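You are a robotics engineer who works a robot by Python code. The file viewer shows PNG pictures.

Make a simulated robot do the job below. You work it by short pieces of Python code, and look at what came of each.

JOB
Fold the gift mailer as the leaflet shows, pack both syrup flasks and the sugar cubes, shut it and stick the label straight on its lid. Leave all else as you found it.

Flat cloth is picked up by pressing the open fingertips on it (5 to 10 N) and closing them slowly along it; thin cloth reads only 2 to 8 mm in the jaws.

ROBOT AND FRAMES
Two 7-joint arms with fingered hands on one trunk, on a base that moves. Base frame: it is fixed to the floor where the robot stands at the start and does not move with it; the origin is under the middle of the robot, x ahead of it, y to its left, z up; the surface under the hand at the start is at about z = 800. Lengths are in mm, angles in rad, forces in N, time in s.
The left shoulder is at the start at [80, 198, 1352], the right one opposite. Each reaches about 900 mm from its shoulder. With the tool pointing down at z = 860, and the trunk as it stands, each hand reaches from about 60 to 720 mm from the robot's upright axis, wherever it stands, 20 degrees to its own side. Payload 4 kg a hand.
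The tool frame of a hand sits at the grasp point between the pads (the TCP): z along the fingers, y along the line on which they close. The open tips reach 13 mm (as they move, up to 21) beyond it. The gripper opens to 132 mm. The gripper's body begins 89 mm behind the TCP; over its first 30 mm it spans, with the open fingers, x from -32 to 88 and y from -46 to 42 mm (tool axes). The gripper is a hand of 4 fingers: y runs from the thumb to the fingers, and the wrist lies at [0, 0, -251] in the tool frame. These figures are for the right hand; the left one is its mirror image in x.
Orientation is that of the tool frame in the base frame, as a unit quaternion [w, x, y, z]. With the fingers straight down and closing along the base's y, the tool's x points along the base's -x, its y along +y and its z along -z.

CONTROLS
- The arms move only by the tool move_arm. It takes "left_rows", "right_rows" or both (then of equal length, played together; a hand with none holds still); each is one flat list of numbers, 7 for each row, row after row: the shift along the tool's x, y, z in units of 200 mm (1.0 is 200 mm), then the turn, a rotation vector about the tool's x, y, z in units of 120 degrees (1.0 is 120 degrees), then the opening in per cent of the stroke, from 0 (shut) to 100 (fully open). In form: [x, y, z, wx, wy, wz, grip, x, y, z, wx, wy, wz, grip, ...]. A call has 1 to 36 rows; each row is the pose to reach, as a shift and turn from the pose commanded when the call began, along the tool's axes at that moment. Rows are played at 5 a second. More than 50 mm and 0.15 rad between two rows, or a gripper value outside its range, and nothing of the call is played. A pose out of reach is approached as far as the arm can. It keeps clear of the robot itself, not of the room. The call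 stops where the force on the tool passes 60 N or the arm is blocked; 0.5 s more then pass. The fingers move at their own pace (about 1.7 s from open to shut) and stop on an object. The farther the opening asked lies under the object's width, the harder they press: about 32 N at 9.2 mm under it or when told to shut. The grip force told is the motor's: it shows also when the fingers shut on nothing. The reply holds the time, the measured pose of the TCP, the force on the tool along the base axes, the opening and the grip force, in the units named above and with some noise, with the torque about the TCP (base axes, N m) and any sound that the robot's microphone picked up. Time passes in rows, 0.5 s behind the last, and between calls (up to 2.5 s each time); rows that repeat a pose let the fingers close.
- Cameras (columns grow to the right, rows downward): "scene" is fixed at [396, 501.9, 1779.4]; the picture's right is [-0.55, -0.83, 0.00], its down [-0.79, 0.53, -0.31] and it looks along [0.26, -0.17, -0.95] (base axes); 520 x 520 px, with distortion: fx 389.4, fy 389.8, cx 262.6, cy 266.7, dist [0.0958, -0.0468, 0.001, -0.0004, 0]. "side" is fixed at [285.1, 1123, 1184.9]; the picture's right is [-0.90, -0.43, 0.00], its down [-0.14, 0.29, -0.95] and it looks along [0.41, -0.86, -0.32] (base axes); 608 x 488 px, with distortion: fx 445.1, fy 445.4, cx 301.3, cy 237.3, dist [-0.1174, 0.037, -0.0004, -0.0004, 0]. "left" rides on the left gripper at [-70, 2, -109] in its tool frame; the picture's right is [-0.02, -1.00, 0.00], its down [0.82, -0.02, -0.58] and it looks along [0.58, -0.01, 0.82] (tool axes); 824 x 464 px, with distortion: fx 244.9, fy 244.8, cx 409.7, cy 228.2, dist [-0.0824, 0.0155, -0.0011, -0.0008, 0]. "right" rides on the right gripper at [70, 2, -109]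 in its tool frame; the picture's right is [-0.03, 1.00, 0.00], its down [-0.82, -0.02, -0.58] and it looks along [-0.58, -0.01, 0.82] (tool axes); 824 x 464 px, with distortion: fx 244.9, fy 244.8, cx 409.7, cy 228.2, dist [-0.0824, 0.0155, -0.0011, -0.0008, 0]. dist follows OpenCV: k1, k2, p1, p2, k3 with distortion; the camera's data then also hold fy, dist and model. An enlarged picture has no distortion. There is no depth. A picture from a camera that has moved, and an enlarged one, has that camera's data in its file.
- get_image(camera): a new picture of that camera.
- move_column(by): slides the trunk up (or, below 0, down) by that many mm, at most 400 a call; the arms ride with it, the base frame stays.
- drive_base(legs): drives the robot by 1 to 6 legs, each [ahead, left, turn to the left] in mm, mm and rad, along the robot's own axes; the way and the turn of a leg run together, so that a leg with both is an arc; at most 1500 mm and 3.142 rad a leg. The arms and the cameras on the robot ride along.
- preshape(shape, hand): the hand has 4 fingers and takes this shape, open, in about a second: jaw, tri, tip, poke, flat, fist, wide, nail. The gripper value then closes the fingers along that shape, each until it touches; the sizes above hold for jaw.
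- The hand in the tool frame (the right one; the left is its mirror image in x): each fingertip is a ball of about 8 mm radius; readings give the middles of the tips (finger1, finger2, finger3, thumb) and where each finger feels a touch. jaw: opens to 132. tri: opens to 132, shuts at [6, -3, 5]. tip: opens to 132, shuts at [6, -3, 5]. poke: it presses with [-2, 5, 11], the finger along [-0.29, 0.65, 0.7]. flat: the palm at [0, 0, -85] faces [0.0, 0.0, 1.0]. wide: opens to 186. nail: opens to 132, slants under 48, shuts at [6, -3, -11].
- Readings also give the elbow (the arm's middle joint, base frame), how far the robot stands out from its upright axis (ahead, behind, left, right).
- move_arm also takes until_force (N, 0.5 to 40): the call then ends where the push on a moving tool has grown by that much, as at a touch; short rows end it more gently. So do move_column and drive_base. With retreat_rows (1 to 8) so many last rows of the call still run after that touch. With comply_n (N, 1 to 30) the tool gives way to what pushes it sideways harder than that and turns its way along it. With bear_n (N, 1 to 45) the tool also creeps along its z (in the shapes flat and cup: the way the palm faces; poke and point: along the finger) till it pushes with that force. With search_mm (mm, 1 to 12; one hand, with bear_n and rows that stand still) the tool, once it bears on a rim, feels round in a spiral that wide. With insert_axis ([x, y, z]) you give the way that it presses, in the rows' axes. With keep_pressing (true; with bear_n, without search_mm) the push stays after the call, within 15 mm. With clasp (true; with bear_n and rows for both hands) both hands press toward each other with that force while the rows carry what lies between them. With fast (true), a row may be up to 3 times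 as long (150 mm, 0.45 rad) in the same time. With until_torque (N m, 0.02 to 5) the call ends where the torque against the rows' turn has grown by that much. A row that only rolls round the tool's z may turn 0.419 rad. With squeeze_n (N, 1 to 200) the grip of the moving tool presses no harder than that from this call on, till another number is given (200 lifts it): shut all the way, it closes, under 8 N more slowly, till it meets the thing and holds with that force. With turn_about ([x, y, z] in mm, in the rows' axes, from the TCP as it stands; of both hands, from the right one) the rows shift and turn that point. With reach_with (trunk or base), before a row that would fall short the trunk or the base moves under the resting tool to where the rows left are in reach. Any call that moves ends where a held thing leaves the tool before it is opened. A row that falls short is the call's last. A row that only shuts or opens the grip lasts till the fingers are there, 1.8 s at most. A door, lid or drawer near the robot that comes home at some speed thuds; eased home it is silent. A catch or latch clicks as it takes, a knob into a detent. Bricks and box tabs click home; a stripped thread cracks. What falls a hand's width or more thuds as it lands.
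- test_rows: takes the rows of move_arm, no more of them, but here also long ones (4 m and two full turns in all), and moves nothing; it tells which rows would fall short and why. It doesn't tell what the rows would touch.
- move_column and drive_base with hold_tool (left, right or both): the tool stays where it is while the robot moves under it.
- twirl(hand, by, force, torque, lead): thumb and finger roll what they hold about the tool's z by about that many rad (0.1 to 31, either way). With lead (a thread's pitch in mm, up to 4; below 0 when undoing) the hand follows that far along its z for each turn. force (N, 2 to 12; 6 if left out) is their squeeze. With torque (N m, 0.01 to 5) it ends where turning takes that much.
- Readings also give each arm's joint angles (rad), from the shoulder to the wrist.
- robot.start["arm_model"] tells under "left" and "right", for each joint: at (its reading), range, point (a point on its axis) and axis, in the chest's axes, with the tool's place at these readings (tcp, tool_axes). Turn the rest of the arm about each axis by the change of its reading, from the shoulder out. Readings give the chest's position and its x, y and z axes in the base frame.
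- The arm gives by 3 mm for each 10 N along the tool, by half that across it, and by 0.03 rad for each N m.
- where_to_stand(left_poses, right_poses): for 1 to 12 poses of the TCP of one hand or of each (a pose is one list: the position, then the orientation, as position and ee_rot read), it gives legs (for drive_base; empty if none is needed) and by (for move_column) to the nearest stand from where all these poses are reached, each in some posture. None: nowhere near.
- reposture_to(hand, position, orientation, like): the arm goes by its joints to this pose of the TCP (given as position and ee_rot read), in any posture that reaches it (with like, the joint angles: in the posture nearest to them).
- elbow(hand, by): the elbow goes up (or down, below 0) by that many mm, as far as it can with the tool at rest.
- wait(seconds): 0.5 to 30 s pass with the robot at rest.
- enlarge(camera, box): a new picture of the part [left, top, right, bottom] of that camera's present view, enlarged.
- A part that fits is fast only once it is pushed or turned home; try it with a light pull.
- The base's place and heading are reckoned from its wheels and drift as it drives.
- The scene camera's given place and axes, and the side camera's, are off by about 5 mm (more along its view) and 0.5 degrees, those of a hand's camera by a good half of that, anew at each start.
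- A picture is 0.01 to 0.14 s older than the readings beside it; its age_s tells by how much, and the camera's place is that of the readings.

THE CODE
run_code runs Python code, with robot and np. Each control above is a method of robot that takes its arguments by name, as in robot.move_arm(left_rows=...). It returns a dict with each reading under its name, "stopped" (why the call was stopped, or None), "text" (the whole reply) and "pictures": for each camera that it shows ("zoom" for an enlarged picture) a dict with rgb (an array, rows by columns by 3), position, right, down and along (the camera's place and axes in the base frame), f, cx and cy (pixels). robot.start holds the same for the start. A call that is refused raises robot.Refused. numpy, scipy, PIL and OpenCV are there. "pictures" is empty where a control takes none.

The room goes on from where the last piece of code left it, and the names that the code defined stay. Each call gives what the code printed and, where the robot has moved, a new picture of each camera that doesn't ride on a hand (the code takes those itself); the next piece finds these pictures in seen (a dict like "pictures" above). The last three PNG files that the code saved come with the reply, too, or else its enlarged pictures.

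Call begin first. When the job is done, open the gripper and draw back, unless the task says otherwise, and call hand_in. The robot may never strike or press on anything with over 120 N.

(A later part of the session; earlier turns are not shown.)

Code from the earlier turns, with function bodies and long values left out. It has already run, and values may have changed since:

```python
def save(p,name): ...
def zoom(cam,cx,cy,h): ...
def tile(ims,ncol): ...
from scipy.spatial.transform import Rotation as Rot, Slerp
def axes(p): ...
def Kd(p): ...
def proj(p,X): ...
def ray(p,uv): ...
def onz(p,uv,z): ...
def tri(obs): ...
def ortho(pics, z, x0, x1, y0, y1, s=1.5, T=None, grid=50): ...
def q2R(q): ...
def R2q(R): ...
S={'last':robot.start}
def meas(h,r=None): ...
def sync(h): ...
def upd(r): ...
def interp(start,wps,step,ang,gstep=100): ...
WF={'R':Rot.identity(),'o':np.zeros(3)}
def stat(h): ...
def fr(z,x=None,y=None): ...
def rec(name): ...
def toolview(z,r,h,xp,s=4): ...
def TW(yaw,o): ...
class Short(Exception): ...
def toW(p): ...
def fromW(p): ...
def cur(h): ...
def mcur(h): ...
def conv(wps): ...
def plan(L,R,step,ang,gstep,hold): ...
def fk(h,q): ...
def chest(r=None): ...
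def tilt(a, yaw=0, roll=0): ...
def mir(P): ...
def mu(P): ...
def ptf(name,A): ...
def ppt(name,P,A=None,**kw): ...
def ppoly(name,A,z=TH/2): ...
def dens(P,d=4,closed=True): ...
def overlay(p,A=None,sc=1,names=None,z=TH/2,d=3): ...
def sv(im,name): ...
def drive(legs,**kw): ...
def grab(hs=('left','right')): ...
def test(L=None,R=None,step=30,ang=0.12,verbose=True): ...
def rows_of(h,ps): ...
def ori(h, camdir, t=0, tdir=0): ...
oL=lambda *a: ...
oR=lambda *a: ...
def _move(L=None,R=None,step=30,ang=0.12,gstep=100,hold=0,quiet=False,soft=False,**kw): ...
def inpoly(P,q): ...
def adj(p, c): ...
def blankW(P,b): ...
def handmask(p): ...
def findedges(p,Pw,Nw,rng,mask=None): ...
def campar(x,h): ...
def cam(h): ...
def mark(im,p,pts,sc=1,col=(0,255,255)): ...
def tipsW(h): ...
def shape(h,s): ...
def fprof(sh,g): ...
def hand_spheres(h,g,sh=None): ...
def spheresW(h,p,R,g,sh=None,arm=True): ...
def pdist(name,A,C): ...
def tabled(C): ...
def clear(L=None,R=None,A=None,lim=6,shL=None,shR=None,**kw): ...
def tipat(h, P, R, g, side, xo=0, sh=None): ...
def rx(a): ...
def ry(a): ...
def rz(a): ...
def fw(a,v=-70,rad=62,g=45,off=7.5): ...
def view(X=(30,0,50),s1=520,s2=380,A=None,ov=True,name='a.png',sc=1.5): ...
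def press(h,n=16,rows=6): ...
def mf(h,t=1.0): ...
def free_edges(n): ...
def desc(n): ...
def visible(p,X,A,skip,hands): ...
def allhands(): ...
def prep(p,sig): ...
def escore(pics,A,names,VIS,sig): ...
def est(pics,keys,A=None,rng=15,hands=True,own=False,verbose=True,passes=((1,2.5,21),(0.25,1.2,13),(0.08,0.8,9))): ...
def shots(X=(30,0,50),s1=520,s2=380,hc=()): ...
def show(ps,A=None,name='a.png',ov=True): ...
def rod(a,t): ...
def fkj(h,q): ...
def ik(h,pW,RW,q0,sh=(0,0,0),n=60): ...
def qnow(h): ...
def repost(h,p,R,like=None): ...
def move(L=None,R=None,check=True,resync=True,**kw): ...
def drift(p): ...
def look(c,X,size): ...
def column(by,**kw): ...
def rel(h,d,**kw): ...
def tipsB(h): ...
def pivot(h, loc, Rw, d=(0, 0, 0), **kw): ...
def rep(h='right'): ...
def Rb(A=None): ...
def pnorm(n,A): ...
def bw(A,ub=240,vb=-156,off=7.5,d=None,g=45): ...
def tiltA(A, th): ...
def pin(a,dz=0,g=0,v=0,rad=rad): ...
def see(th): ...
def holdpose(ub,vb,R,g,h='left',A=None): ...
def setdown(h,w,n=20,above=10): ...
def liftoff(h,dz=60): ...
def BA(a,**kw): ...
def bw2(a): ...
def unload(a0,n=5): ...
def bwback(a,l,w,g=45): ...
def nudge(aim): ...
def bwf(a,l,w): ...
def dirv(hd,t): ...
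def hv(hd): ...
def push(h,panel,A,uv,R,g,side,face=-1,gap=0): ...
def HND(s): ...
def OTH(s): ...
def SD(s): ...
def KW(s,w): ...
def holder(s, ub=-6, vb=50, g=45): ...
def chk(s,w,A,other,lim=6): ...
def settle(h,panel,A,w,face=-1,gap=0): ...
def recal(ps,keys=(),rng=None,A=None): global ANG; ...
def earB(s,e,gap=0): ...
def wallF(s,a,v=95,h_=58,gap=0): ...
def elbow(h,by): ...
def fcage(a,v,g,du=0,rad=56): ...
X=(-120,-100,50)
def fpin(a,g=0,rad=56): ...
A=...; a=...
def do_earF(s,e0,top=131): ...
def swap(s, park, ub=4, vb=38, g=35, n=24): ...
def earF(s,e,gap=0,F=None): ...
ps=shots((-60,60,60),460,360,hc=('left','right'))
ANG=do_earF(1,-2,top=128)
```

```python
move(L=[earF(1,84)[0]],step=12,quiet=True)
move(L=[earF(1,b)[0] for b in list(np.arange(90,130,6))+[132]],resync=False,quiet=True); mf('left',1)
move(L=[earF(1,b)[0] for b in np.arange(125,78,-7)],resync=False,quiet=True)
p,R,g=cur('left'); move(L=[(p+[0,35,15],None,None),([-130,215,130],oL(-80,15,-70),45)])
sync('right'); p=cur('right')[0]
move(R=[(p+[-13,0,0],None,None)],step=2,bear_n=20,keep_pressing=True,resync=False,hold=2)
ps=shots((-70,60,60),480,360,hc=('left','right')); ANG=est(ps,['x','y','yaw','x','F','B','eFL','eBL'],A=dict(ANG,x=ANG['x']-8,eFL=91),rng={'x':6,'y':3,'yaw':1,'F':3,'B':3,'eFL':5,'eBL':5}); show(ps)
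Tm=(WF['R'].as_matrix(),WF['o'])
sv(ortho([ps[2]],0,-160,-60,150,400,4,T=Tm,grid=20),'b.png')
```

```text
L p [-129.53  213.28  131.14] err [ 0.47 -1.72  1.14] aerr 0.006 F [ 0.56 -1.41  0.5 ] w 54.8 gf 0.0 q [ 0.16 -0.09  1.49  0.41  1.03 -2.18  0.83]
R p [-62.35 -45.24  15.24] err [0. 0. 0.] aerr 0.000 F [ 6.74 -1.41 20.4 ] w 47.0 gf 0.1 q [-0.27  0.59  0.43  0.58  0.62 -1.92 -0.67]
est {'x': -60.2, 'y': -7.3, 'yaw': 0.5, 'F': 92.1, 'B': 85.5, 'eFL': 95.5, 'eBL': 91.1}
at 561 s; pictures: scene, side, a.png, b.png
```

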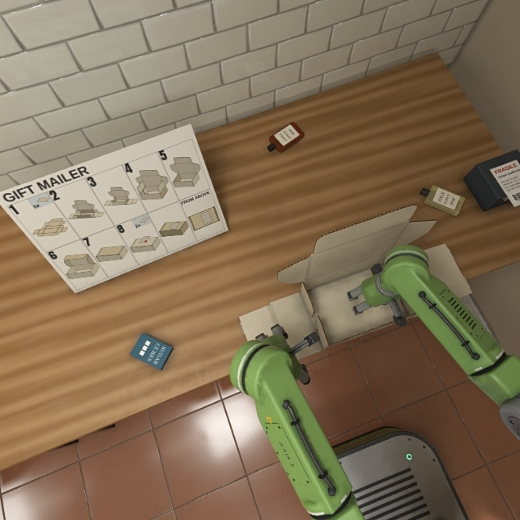

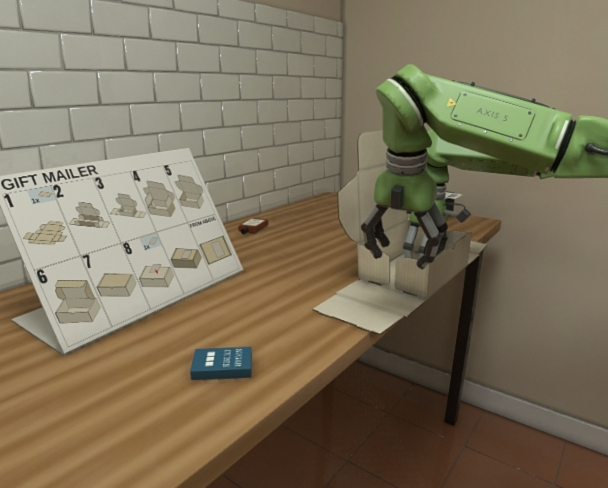

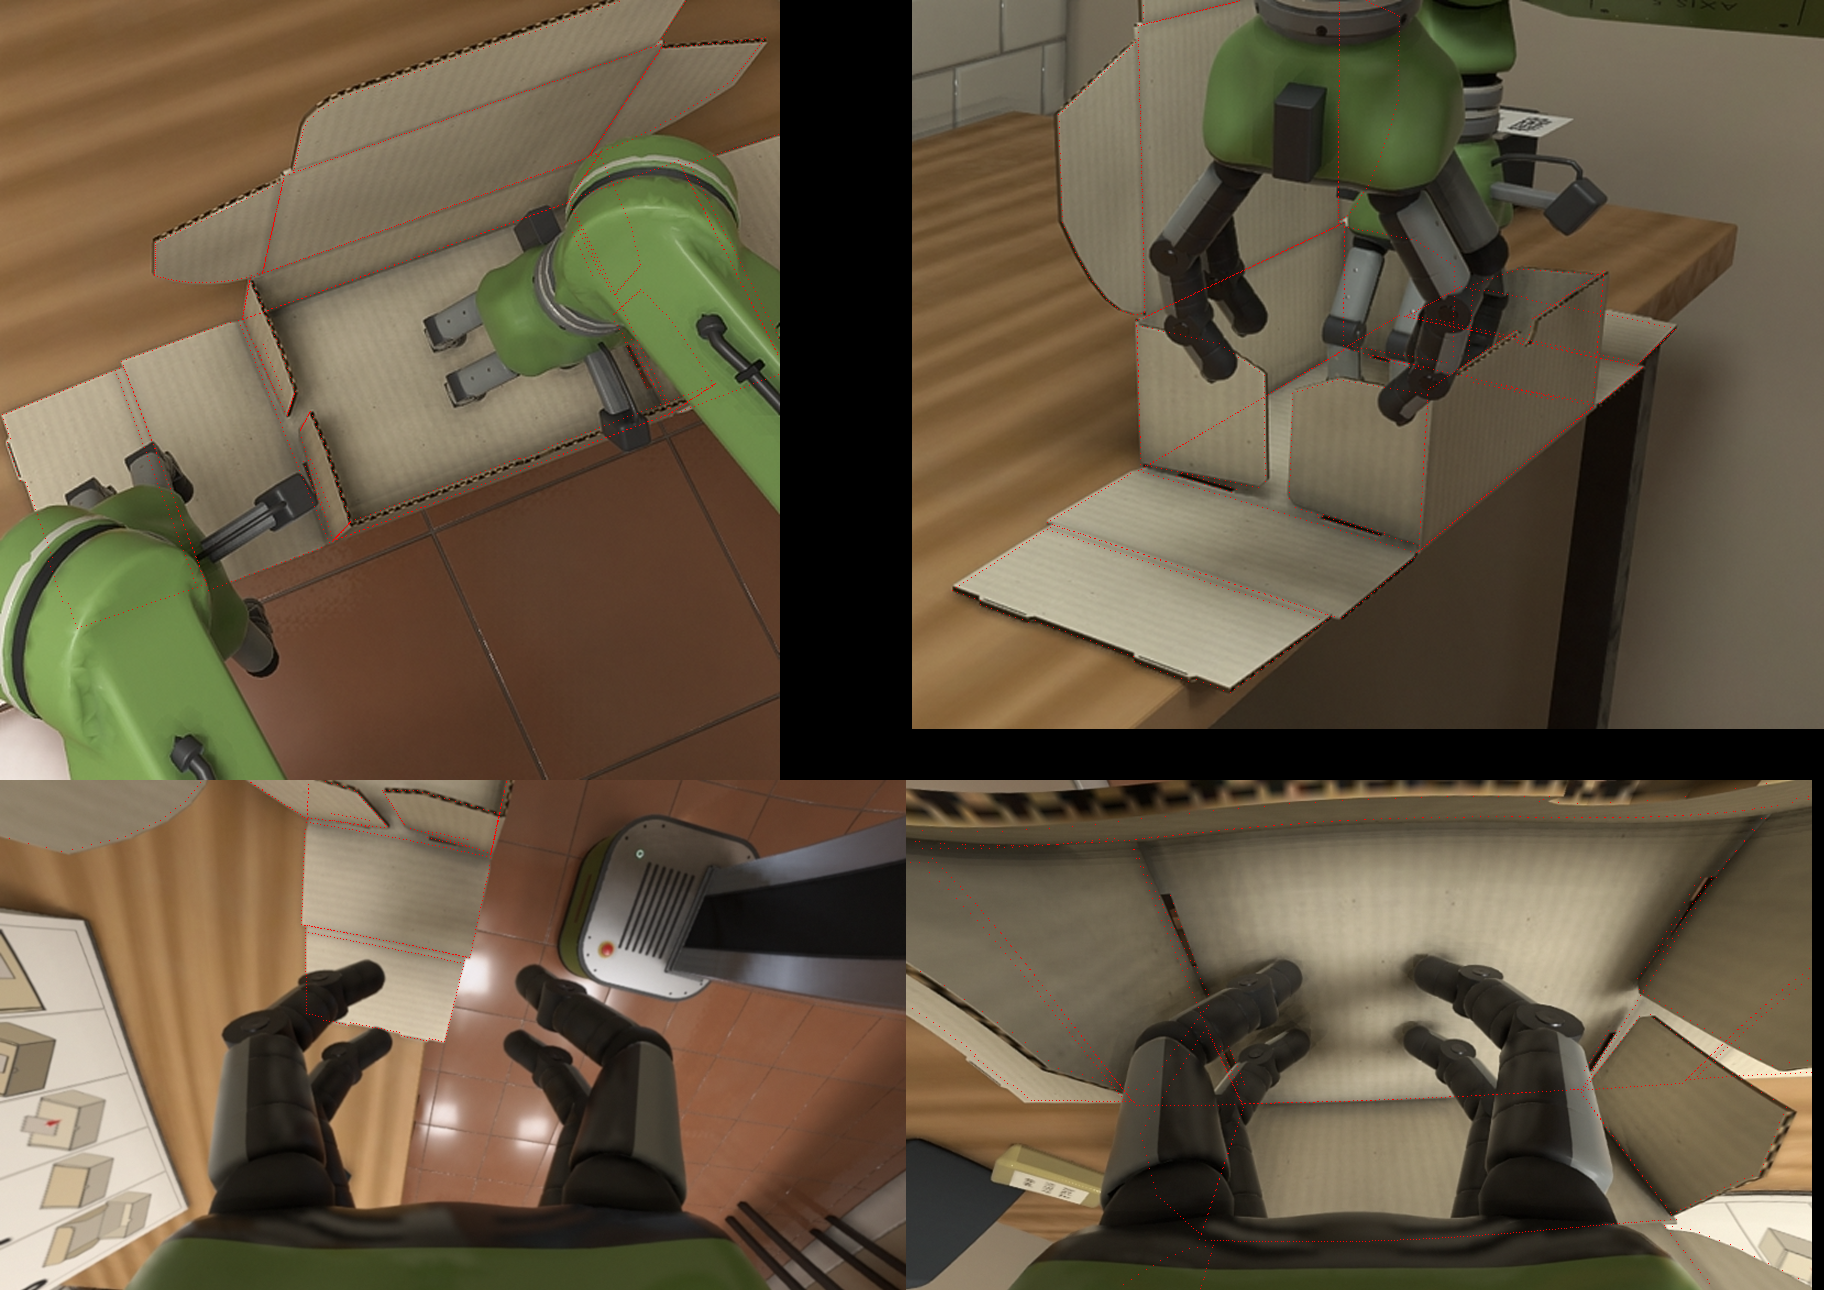

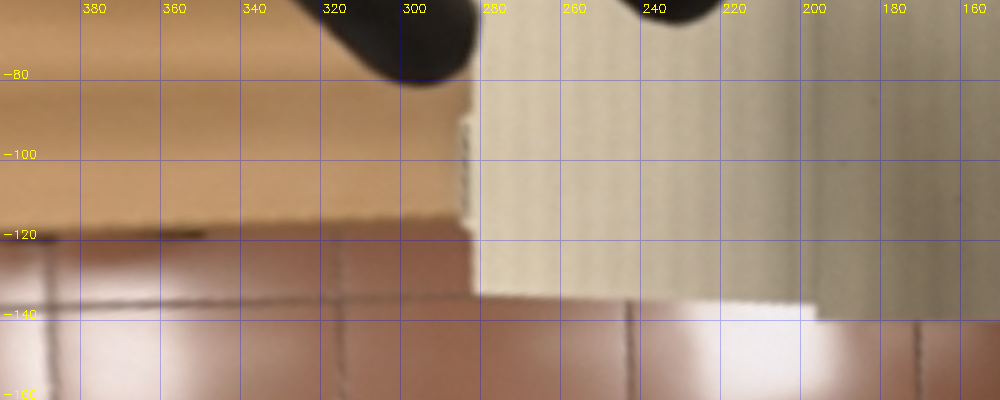

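```python
ANG['F']=91; ANG['eFL']=93
def tabled(C): 
    du=np.maximum((-104.5-C[:,1]*0.033)-C[:,0],0); dz=np.maximum(C[:,2],0)+np.maximum(-45-C[:,2],0); return np.where((du==0)&(dz==0),np.minimum(C[:,2],0),np.hypot(du,dz))
def SA(s,a,psi=0,h1=None):
    h1=min(psi/2,90) if h1 is None else h1
    return dict(ANG,**{'o'+SD(s):a,'s'+SD(s):h1,'i'+SD(s):psi-h1})
def lift(s,a,gap=0):
    psi=np.interp(a,[0,20,50],[0,8,8]); A=SA(s,a,psi); h=HND(s)
    R=Rb()*rx(s*np.interp(a,[0,60,85],[0,50,65]))*ori(h,-s*90,np.interp(a,[0,40],[55,65]),0)
    w=push(h,'i'+SD(s),A,(np.interp(a,[8,30],[-64,-52]),s*228),R,40,-1,gap=gap)
    return w,A
def ikq(h,w,q,sh=(0,0,0)):
    q,e,pts=ik(h,w[0],w[1],q,sh=np.array(sh,float)); return q,'%s e%.3f wr%s'%(q,e,pts[5])
HR=cur('right'); q=qnow('left')
for a in(-8,0,10,20,40,60,80):
    w,A=lift(1,a); A=SA(1,max(a,0),A['sL']*2); q,t=ikq('left',w,q); print(a,w[0],t,chk(1,w,A,HR))
def chand(s,a,psi,r=56,zo=58,tilt=None,g=None,hd=90,gap=0,ub=-4,gapo=0):
    # inner tips on the inner panel; outer tips on the outer wall unless tilt and g are given
    A=SA(s,a,psi); h=HND(s); nm='i'+SD(s)
    Pi=ppt(nm,[ub,s*(208.8+r),-7.5-gap],A)
    if tilt is None:
        Po=ppt('o'+SD(s),[ub,s*(120.6+zo),-7.5-gapo],A); d=Pi-Po; D=np.linalg.norm(d); d=Rb().inv().apply(d); tilt=np.degrees(np.arctan2(d[2],-s*d[1]))
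        g=float(np.interp(D/2,[5.5,27.5,74],[0,30,100]))
    R=Rb()*rz(s*(90-hd))*ori(h,0,tilt,-s*90)
    return (tipat(h,Pi,R,g,-1),R,g),A,tilt
sh=(40,100,0)
for a,psi,kw in((45,0,dict(tilt=70,g=10,hd=62)),(60,8,dict(tilt=72,g=25,hd=62)),(90,15,dict(tilt=70,g=48,hd=65)),(90,45,dict(hd=75)),(90,70,dict(hd=85)),(90,90,{}),(90,120,{}),(90,150,dict(zo=50)),(90,170,dict(zo=42,r=48)),(90,180,dict(zo=38,r=45))):
    w,A,t=chand(1,a,psi,**kw); q,tx=ikq('left',w,q,sh); print(a,psi,'tilt %.0f g %.0f'%(t,w[2]),w[0],tx,chk(1,w,A,HR))
```

```text
-8 [-110.77  217.69    6.1 ] [ 0.05 -0.62  0.95  1.16  0.23 -0.62  0.06] e0.000 wr[-316.65  215.91  150.19] []
0 [-110.79  220.31   23.43] [ 0.06 -0.65  0.98  1.2   0.26 -0.67  0.07] e0.000 wr[-316.68  218.53  167.52] ['L.dist--oL 2', 'L.tip--oL 3', 'L.dist--sL -0', 'L.tip--sL 0', 'L.dist--iL -0', 'L.tip--iL 0']
10 [-111.03  216.34   42.44] [-0.02 -0.68  1.    1.24 -0.02 -0.65  0.22] e0.000 wr[-322.88  194.99  176.  ] ['L.dist--oL 3', 'L.tip--oL 3', 'L.dist--sL -0', 'L.tip--sL 0', 'L.dist--iL -0', 'L.tip--iL 0']
20 [-106.91  209.19   60.77] [-0.1  -0.68  0.98  1.28 -0.28 -0.66  0.36] e0.000 wr[-324.3   171.31  181.09] ['L.dist--oL 3', 'L.mid--oL 4', 'L.tip--oL 4', 'L.dist--sL 0', 'L.mid--sL 4', 'L.tip--sL 0', 'L.dist--iL 0', 'L.mid--iL 4', 'L.tip--iL 0']
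40 [-104.1   184.83   91.3 ] [-0.27 -0.63  0.9   1.33 -0.7  -0.75  0.55] e0.000 wr[-331.39  124.56  179.96] ['L.dist--oL 4', 'L.mid--oL 4', 'L.tip--oL 4', 'L.dist--sL 1', 'L.mid--sL 2', 'L.tip--sL 0', 'L.dist--iL 1', 'L.mid--iL 2', 'L.tip--iL 0']
60 [-103.82  151.84  111.57] [-0.45 -0.55  0.87  1.29 -0.9  -0.99  0.6 ] e0.000 wr[-330.91   68.61  179.79] ['L.dist--oL 4', 'L.mid--oL 4', 'L.tip--oL 4', 'L.dist--sL 1', 'L.mid--sL 2', 'L.tip--sL 0', 'L.dist--iL 1', 'L.mid--iL 2', 'L.tip--iL 0']
80 [-103.52  115.99  122.35] [-0.58 -0.45  0.84  1.2  -1.   -1.16  0.61] e0.000 wr[-330.61   20.4   172.17] ['L.dist--oL 4', 'L.mid--oL 4', 'L.tip--oL 5', 'L.dist--sL 1', 'L.mid--sL 2', 'L.tip--sL 1', 'L.dist--iL 1', 'L.mid--iL 2', 'L.tip--iL 0']
45 0 tilt 70 g 10 [-70.72 229.91  86.85] [ 0.34  0.27 -0.16  1.58 -2.49  1.77 -1.95] e0.000 wr[-183.28  437.54  172.75] ['L.dist--iL -8', 'L.mid--iL -4', 'L.tip--iL -6']
60 8 tilt 72 g 25 [-71.76 197.06 105.45] [ 0.27  0.23 -0.14  1.65 -2.44  1.7  -1.86] e0.000 wr[-185.68  407.19  183.05] ['L.dist--iL -8', 'L.mid--iL -6', 'L.tip--iL -8']
90 15 tilt 70 g 48 [-73.07 123.09 110.47] [ 0.09  0.22 -0.13  1.69 -2.47  1.58 -1.71] e0.000 wr[-174.64  336.3   196.45] ['L.tip+-eFL 6', 'L.dist+-oL 6', 'L.tip+-oL 1', 'L.dist--iL -4', 'L.tip--iL -7']
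90 45 tilt 60 g 55 [-72.05 103.33  99.65] [ 0.03  0.35 -0.11  1.59 -2.72  1.82 -1.79] e0.000 wr[-129.89  312.06  227.12] ['L.dist+-eFL 3', 'L.tip+-eFL -2', 'L.dist+-oL -1', 'L.tip+-oL -6', 'L.dist--iL 2', 'L.tip--iL -3']
90 70 tilt 42 g 52 [-68.08  94.49  91.32] [-0.07  0.06  1.37  0.03 -2.86  1.63 -2.02] e0.029 wr[-87.43 266.06 270.31] ['L.tip+-eFL 3', 'L.tip+-eBL 5', 'L.dist+-oL 3', 'L.tip+-oL -2', 'L.dist--iL 5', 'L.tip--iL -1']
90 90 tilt 28 g 48 [-65.04  90.03  82.41] [-0.12  0.07  1.32  0.03 -2.86  1.52 -2.03] e0.251 wr[-91.42 244.15 250.74] ['L.tip+-eFL 5', 'L.tip+-eBL 4', 'L.dist+-oL 5', 'L.tip+-oL -0', 'L.dist--iL 5', 'L.tip--iL -0', 'L.cam-wL -1']
90 120 tilt 6 g 39 [-65.03  89.18  67.8 ] [-0.16 -0.08  1.39  0.03 -2.86  1.27 -1.97] e0.580 wr[-124.32  228.51  218.9 ] ['L.tip+-eFL 5', 'L.tip+-eBL 4', 'L.dist+-oL 4', 'L.tip+-oL 0', 'L.dist--iL 6', 'L.tip--iL -0', 'L.cam-lid -1', 'L.cam-wL -1', 'HANDS dist--prox+ 25']
90 150 tilt -12 g 27 [-65.09  95.94  51.2 ] [-0.09 -0.2   1.48  0.03 -2.86  1.23 -2.15] e0.842 wr[-180.02  213.21  195.94] ['L.tip+-eFL 5', 'L.tip+-eBL 4', 'L.dist+-oL 3', 'L.tip+-oL -0', 'L.tip--iL 0', 'L.cam-lid -2', 'HANDS wrist-wrist -13']
90 170 tilt -9 g 14 [-65.17 105.37  46.12] [-0.09 -0.19  1.47  0.03 -2.86  1.23 -2.14] e0.799 wr[-178.65  216.34  192.27] ['L.tip+-eFL 5', 'L.tip+-eBL 4', 'L.dist+-oL 4', 'L.tip+-oL -0', 'L.dist--iL 6', 'L.tip--iL 0', 'L.cam-lid -3', 'L.cam-wL 5', 'HANDS wrist-wrist 6']
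90 180 tilt -2 g 9 [-65.21 110.11  44.39] [-0.13 -0.15  1.41  0.03 -2.86  1.17 -2.02] e0.677 wr[-144.93  240.03  192.88] ['L.dist--eFL 6', 'L.tip+-eFL 5', 'L.tip--eFL 1', 'L.tip+-eBL 4', 'L.tip--eBL 2', 'L.dist+-oL 4', 'L.tip+-oL -0', 'L.dist--iL 5', 'L.tip--iL 0', 'L.cam-lid -2', 'L.cam-wL -3']
at 561 s; pictures: none, as the robot has not moved
```

```python
import inspect
ps=shots(X=(-40,0,40),hc=('left','right')); show(ps,ANG,'a.png')
stat('left'); stat('right')
```

```text
L p [-130.92  214.69  129.04] err [-0.92 -0.31 -0.96] aerr 0.006 F [ 0.19 -0.36  0.3 ] w 59.3 gf 0.0 q [ 0.16 -0.09  1.5   0.41  1.03 -2.18  0.83]
R p [-62.35 -45.24  15.24] err [0. 0. 0.] aerr 0.000 F [ 6.74 -1.41 20.4 ] w 47.0 gf 0.1 q [-0.27  0.59  0.43  0.58  0.62 -1.92 -0.67]
at 561 s; pictures: a.png
```

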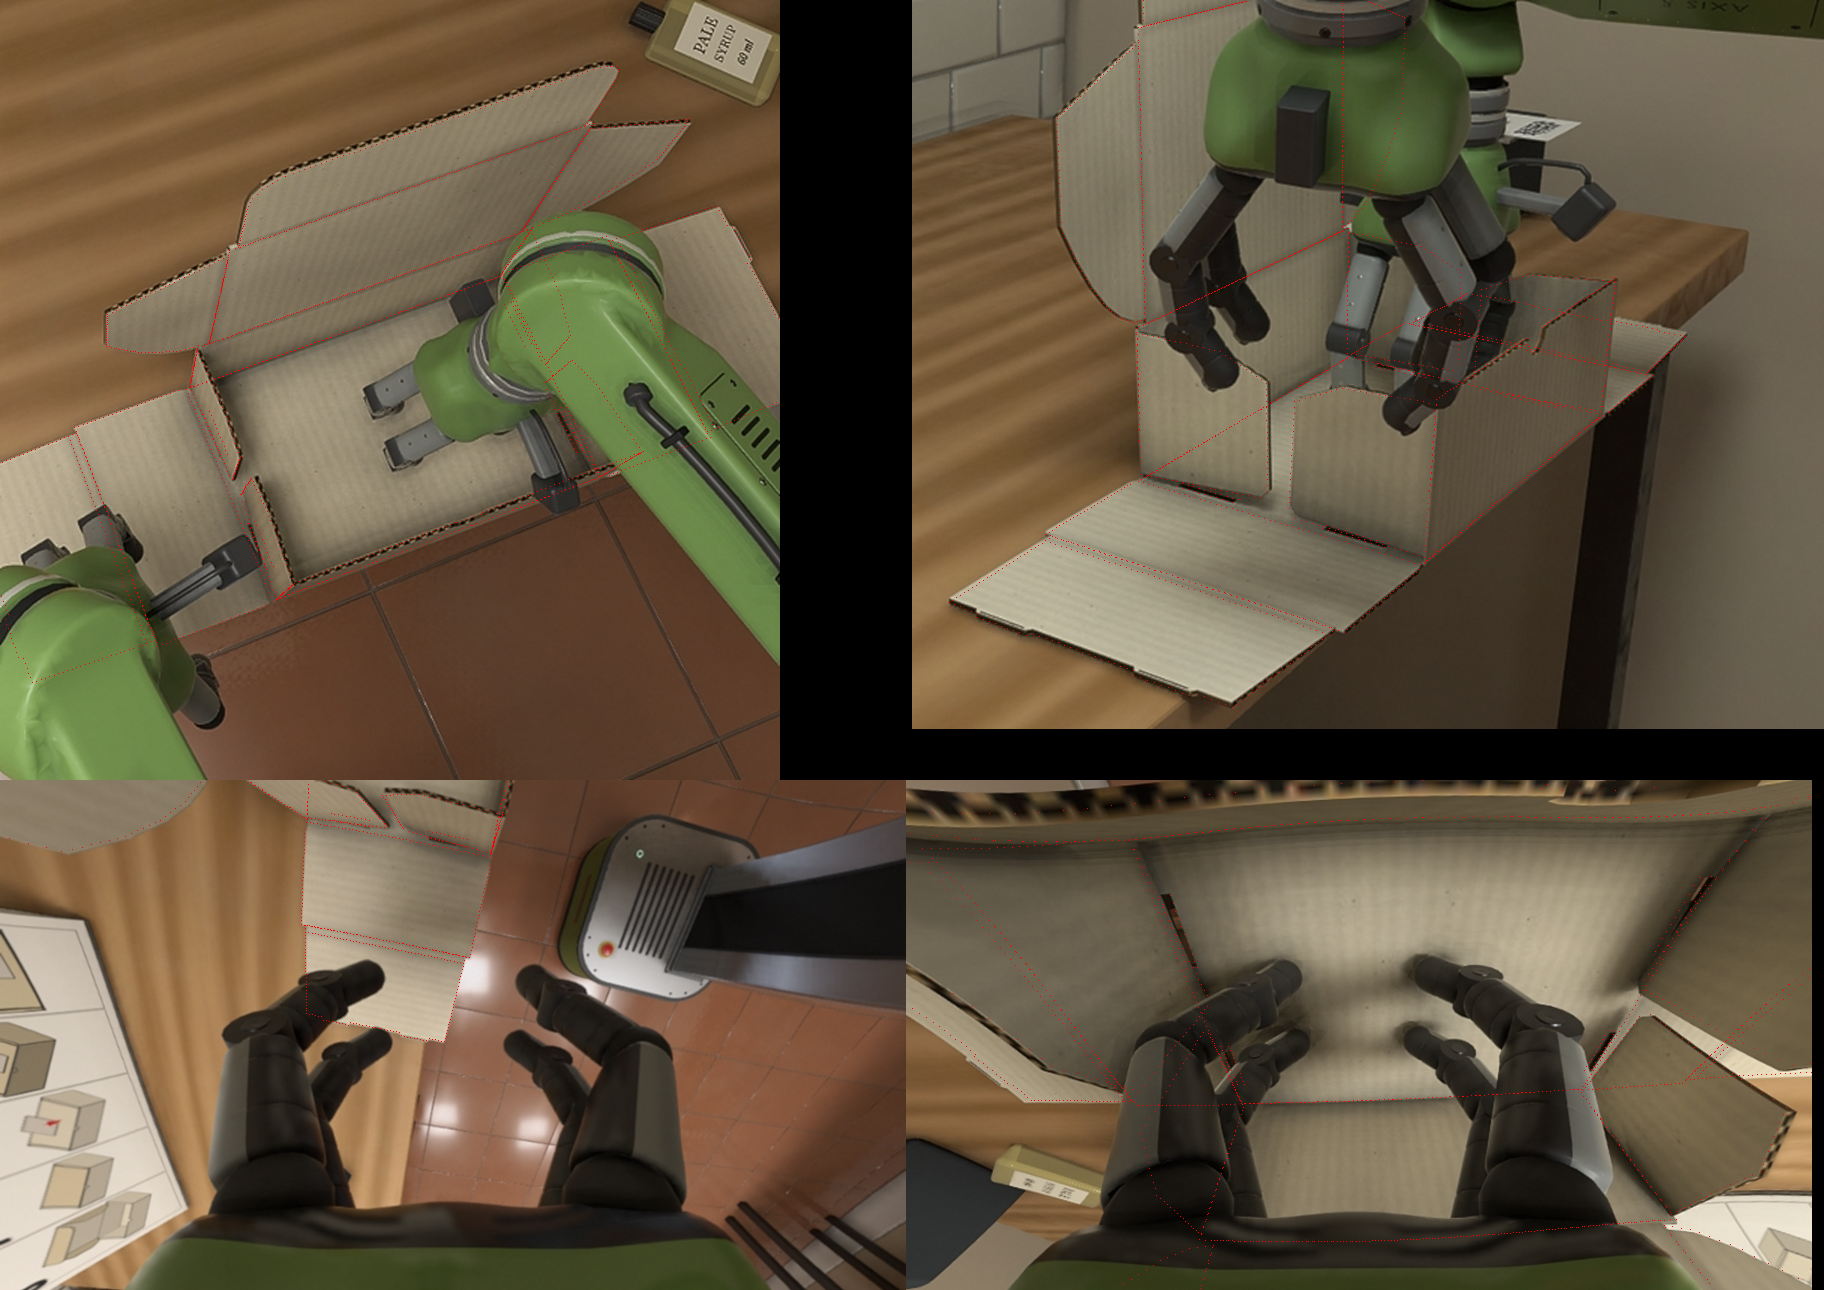

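```python
def chkpath(s,ws,A,n=8,lim=6,start=None):
    h=HND(s); w0=start or cur(h); out={}
    other=cur(OTH(s))
    for k,w in enumerate(ws):
        g1=w[2] if w[2] is not None else w0[2]
        for t in np.linspace(0,1,n+1)[1:]:
            p=np.array(w0[0])*(1-t)+np.array(w[0],float)*t; R=Rot.from_rotvec((w[1]*w0[1].inv()).as_rotvec()*t)*w0[1]; g=w0[2]*(1-t)+g1*t
            for c in chk(s,(p,R,g),A,other,lim):
                a,b=c.rsplit(' ',1); 
                if float(b)<out.get(a,(99,))[0]: out[a]=(float(b),k,round(t,2))
        w0=(w[0],w[1],g1)
    return out
w,A=lift(1,-9); print(w[0],w[1].as_matrix().round(2))
pre=(w[0]+[-48,0,0],w[1],40)
mid=(np.array([-185,225,95.]),w[1],40)
print(chkpath(1,[mid,pre,w],ANG))
q=qnow('left')
for ww in [mid,pre,w]+[lift(1,a)[0] for a in (0,15,30,45,60,70,80)]:
    q,t=ikq('left',ww,q); print(ww[0].round(0),t)
test(L=[mid,pre,w])
```

```text
[-110.77  217.17    3.97] [[-0.01  0.57  0.82]
 [ 1.    0.    0.01]
 [ 0.    0.82 -0.57]]
{}
[-185.  225.   95.] [ 0.1  -1.03  1.14  1.56  0.34 -0.83  0.07] e0.000 wr[-390.88  223.21  239.09]
[-159.  217.    4.] [ 0.06 -0.8   0.96  1.29  0.24 -0.58  0.03] e0.000 wr[-364.65  215.4   148.09]
[-111.  217.    4.] [ 0.05 -0.62  0.95  1.15  0.23 -0.61  0.06] e0.000 wr[-316.66  215.37  148.07]
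[-111.  220.   23.] [ 0.06 -0.65  1.    1.19  0.26 -0.67  0.07] e0.000 wr[-316.68  218.53  167.52]
[-109.  213.   52.] [-0.06 -0.69  1.    1.25 -0.16 -0.65  0.29] e0.000 wr[-323.6   183.12  178.93]
[-103.  198.   77.] [-0.19 -0.66  0.95  1.29 -0.51 -0.7   0.47] e0.000 wr[-325.29  147.46  182.15]
[-104.  177.   97.] [-0.32 -0.62  0.91  1.32 -0.76 -0.81  0.58] e0.001 wr[-331.44  110.76  181.56]
[-104.  152.  112.] [-0.45 -0.56  0.88  1.28 -0.9  -0.99  0.61] e0.001 wr[-331.05   68.64  179.78]
[-104.  134.  118.] [-0.51 -0.51  0.87  1.24 -0.95 -1.08  0.61] e0.000 wr[-330.72   44.56  177.7 ]
[-104.  116.  122.] [-0.58 -0.46  0.85  1.19 -1.   -1.16  0.61] e0.000 wr[-330.51   20.35  172.17]
TEST 14 rows: ['every row is in reach']
at 561 s; pictures: scene, side
```

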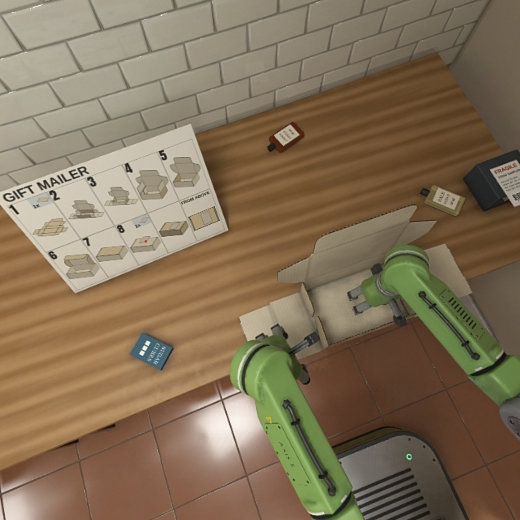

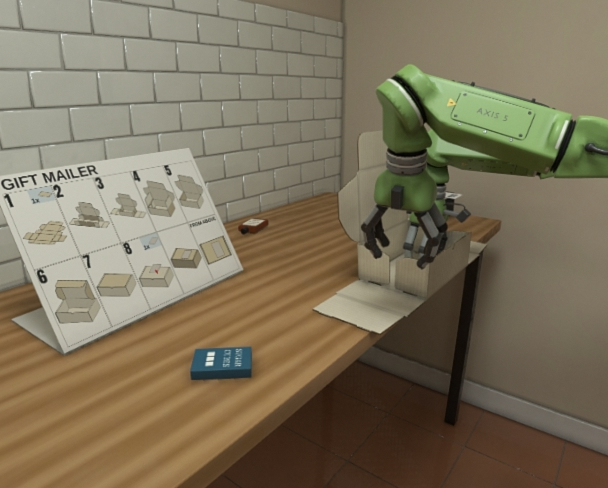

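```python
w,A=lift(1,-9); pre=(w[0]+[-38,0,0],w[1],40); mid=(np.array([-152,222,85.]),w[1],40)
print(chkpath(1,[mid,pre,w],ANG))
r=move(L=[mid],step=12,ang=0.07)
if not r['stopped']: r=move(L=[pre],step=10)
ps=shots(X=(-100,200,20),hc=('left',)); show(ps,ANG,'a.png')
```

```text
{}
L p [-150.66  221.92   85.74] err [ 1.34 -0.08  0.74] aerr 0.004 F [0.46 0.22 0.2 ] w 52.6 gf 0.0 q [ 0.08 -0.89  1.13  1.43  0.31 -0.83  0.11]
L p [-147.75  216.46    4.94] err [ 1.02 -0.71  0.98] aerr 0.005 F [-0.15  0.17 -0.9 ] w 52.5 gf 0.1 q [ 0.05 -0.76  0.96  1.26  0.23 -0.59  0.05]
at 567 s; pictures: scene, side, a.png
```

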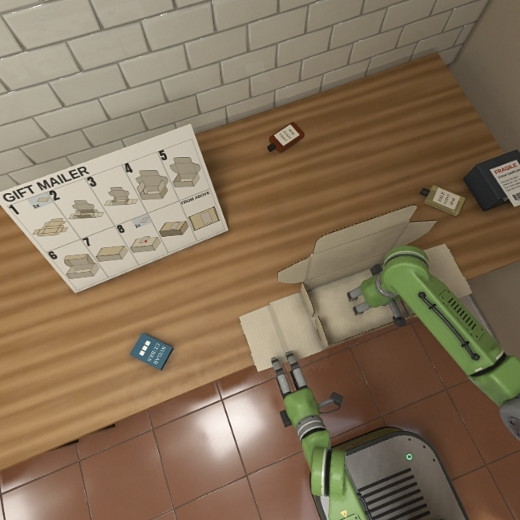

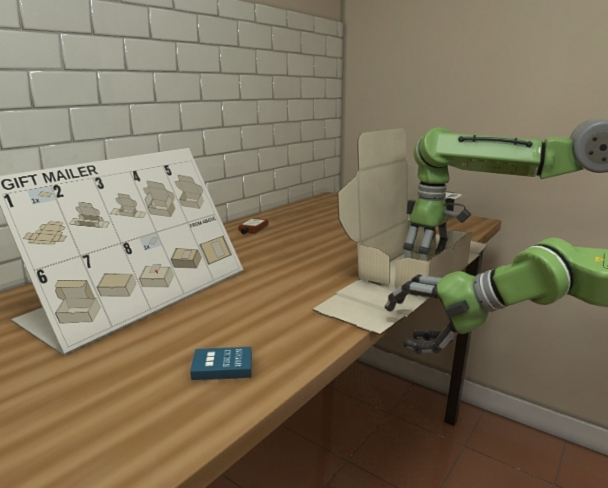

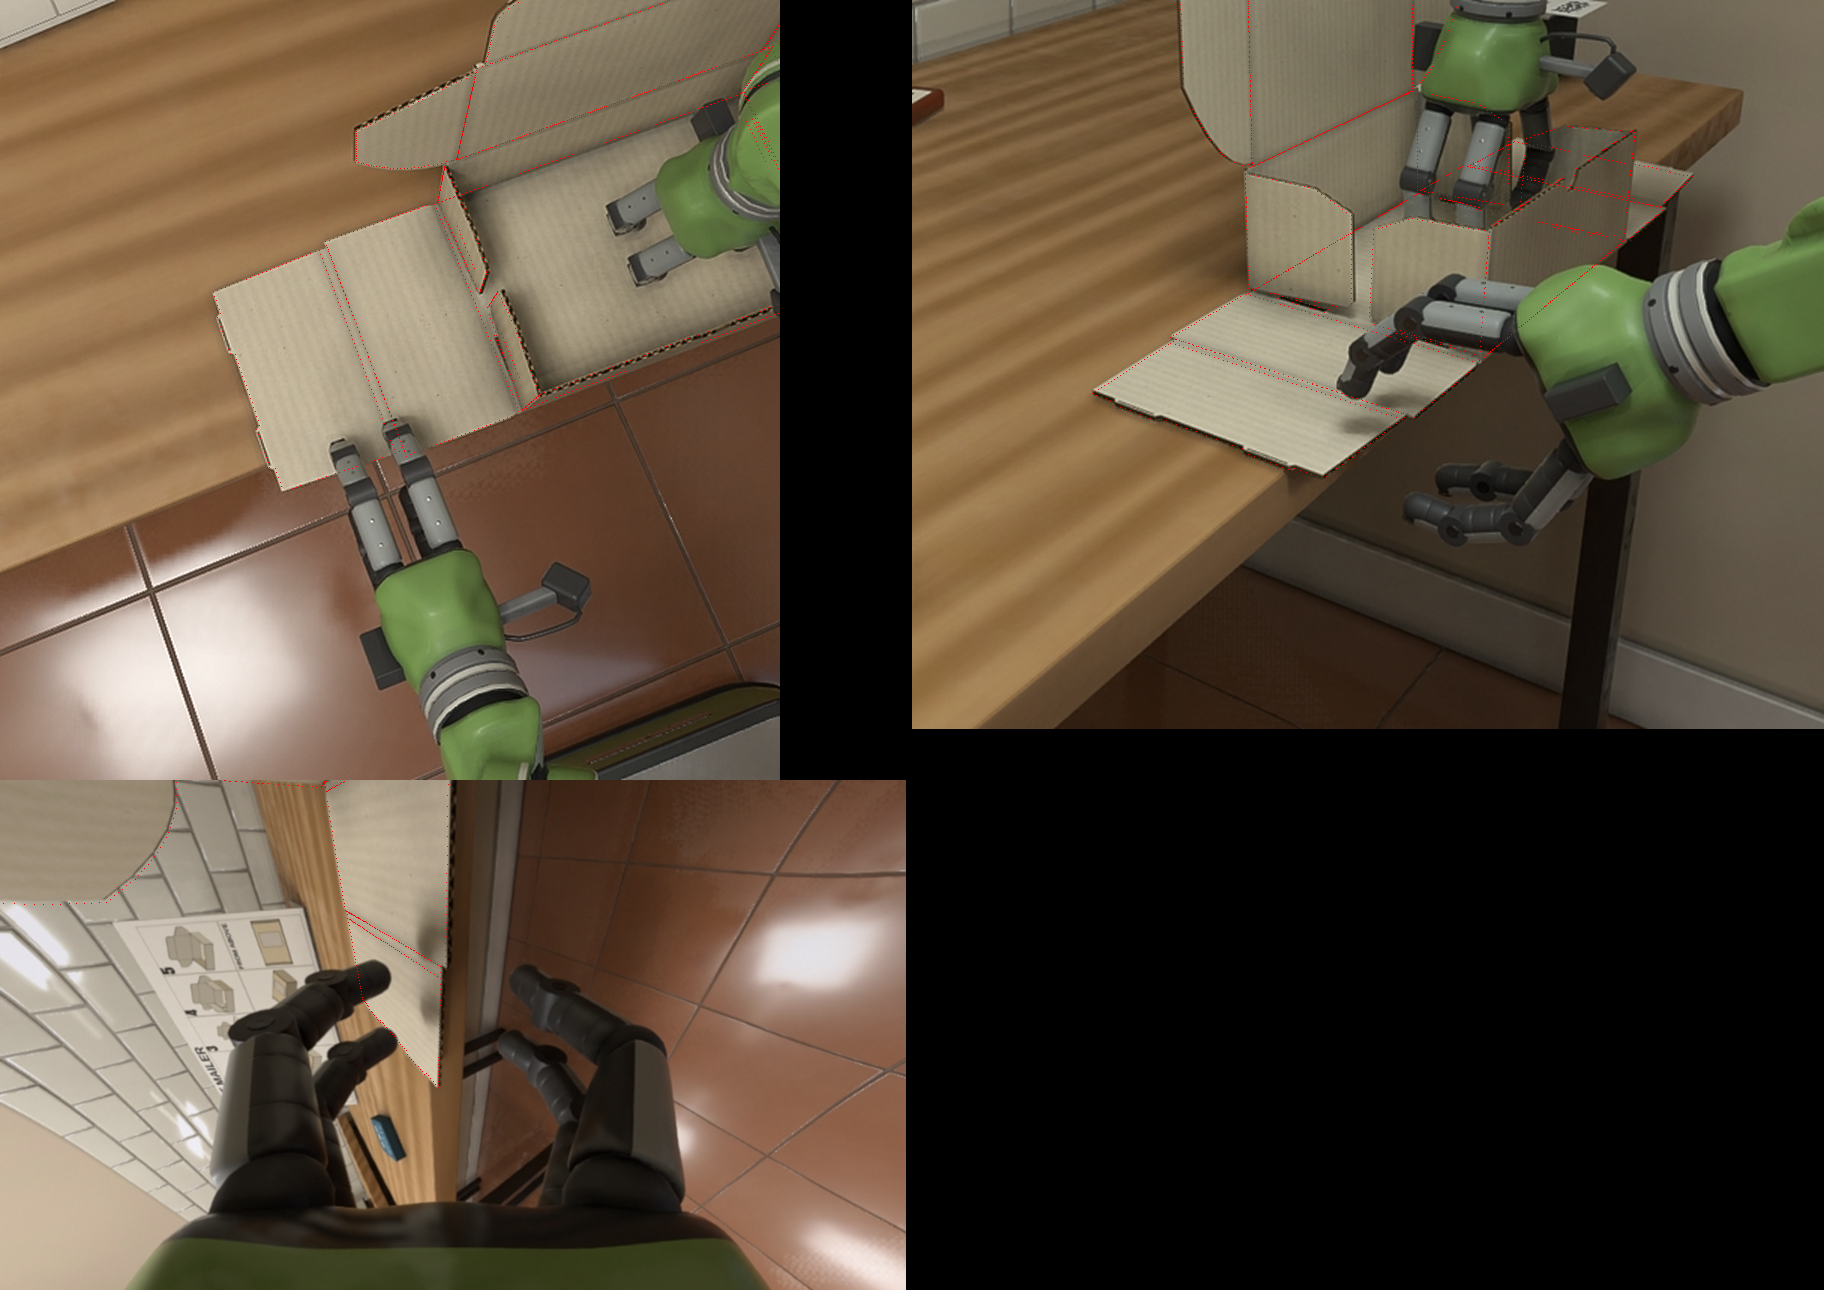

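```python
r=move(L=[lift(1,-9)[0]],step=10)
r=move(L=[lift(1,a)[0] for a in (-4,0,5,10,15,20)],step=8,ang=0.06); print(mf('left'))
r=move(L=[lift(1,a)[0] for a in (25,30,35,40)],step=8,ang=0.06); print(mf('left'))
ps=shots(X=(-80,170,50),hc=('left',)); A1=est(ps,['oL','sL','iL'],lift(1,40)[1],rng=15); show(ps,A1,'a.png'); stat('right')
```

```text
L p [-110.88  218.25    4.44] err [-0.12  1.08  0.48] aerr 0.005 F [-0.17 -0.15 -0.9 ] w 52.5 gf 0.0 q [ 0.05 -0.62  0.95  1.16  0.22 -0.61  0.07]
L p [-107.39  208.41   60.74] err [-0.48 -0.79 -0.03] aerr 0.006 F [-1.7   1.84 -1.  ] w 53.0 gf 0.1 q [-0.11 -0.67  0.96  1.29 -0.29 -0.66  0.36]
[-1.35  0.31 -1.35]
L p [-105.7   183.88   91.74] err [-1.6  -0.94  0.45] aerr 0.005 F [-0.29  0.34 -1.3 ] w 52.1 gf 0.1 q [-0.27 -0.62  0.87  1.35 -0.7  -0.75  0.55]
[-0.53  0.51 -1.55]
est {'oL': 40.0, 'sL': 2.8, 'iL': 2.8}
R p [-63.54 -42.96  15.34] err [-1.19  2.28  0.1 ] aerr 0.004 F [ 3.66  2.26 20.  ] w 47.4 gf 0.1 q [-0.27  0.59  0.43  0.58  0.62 -1.92 -0.67]
at 575 s; pictures: scene, side, a.png
```

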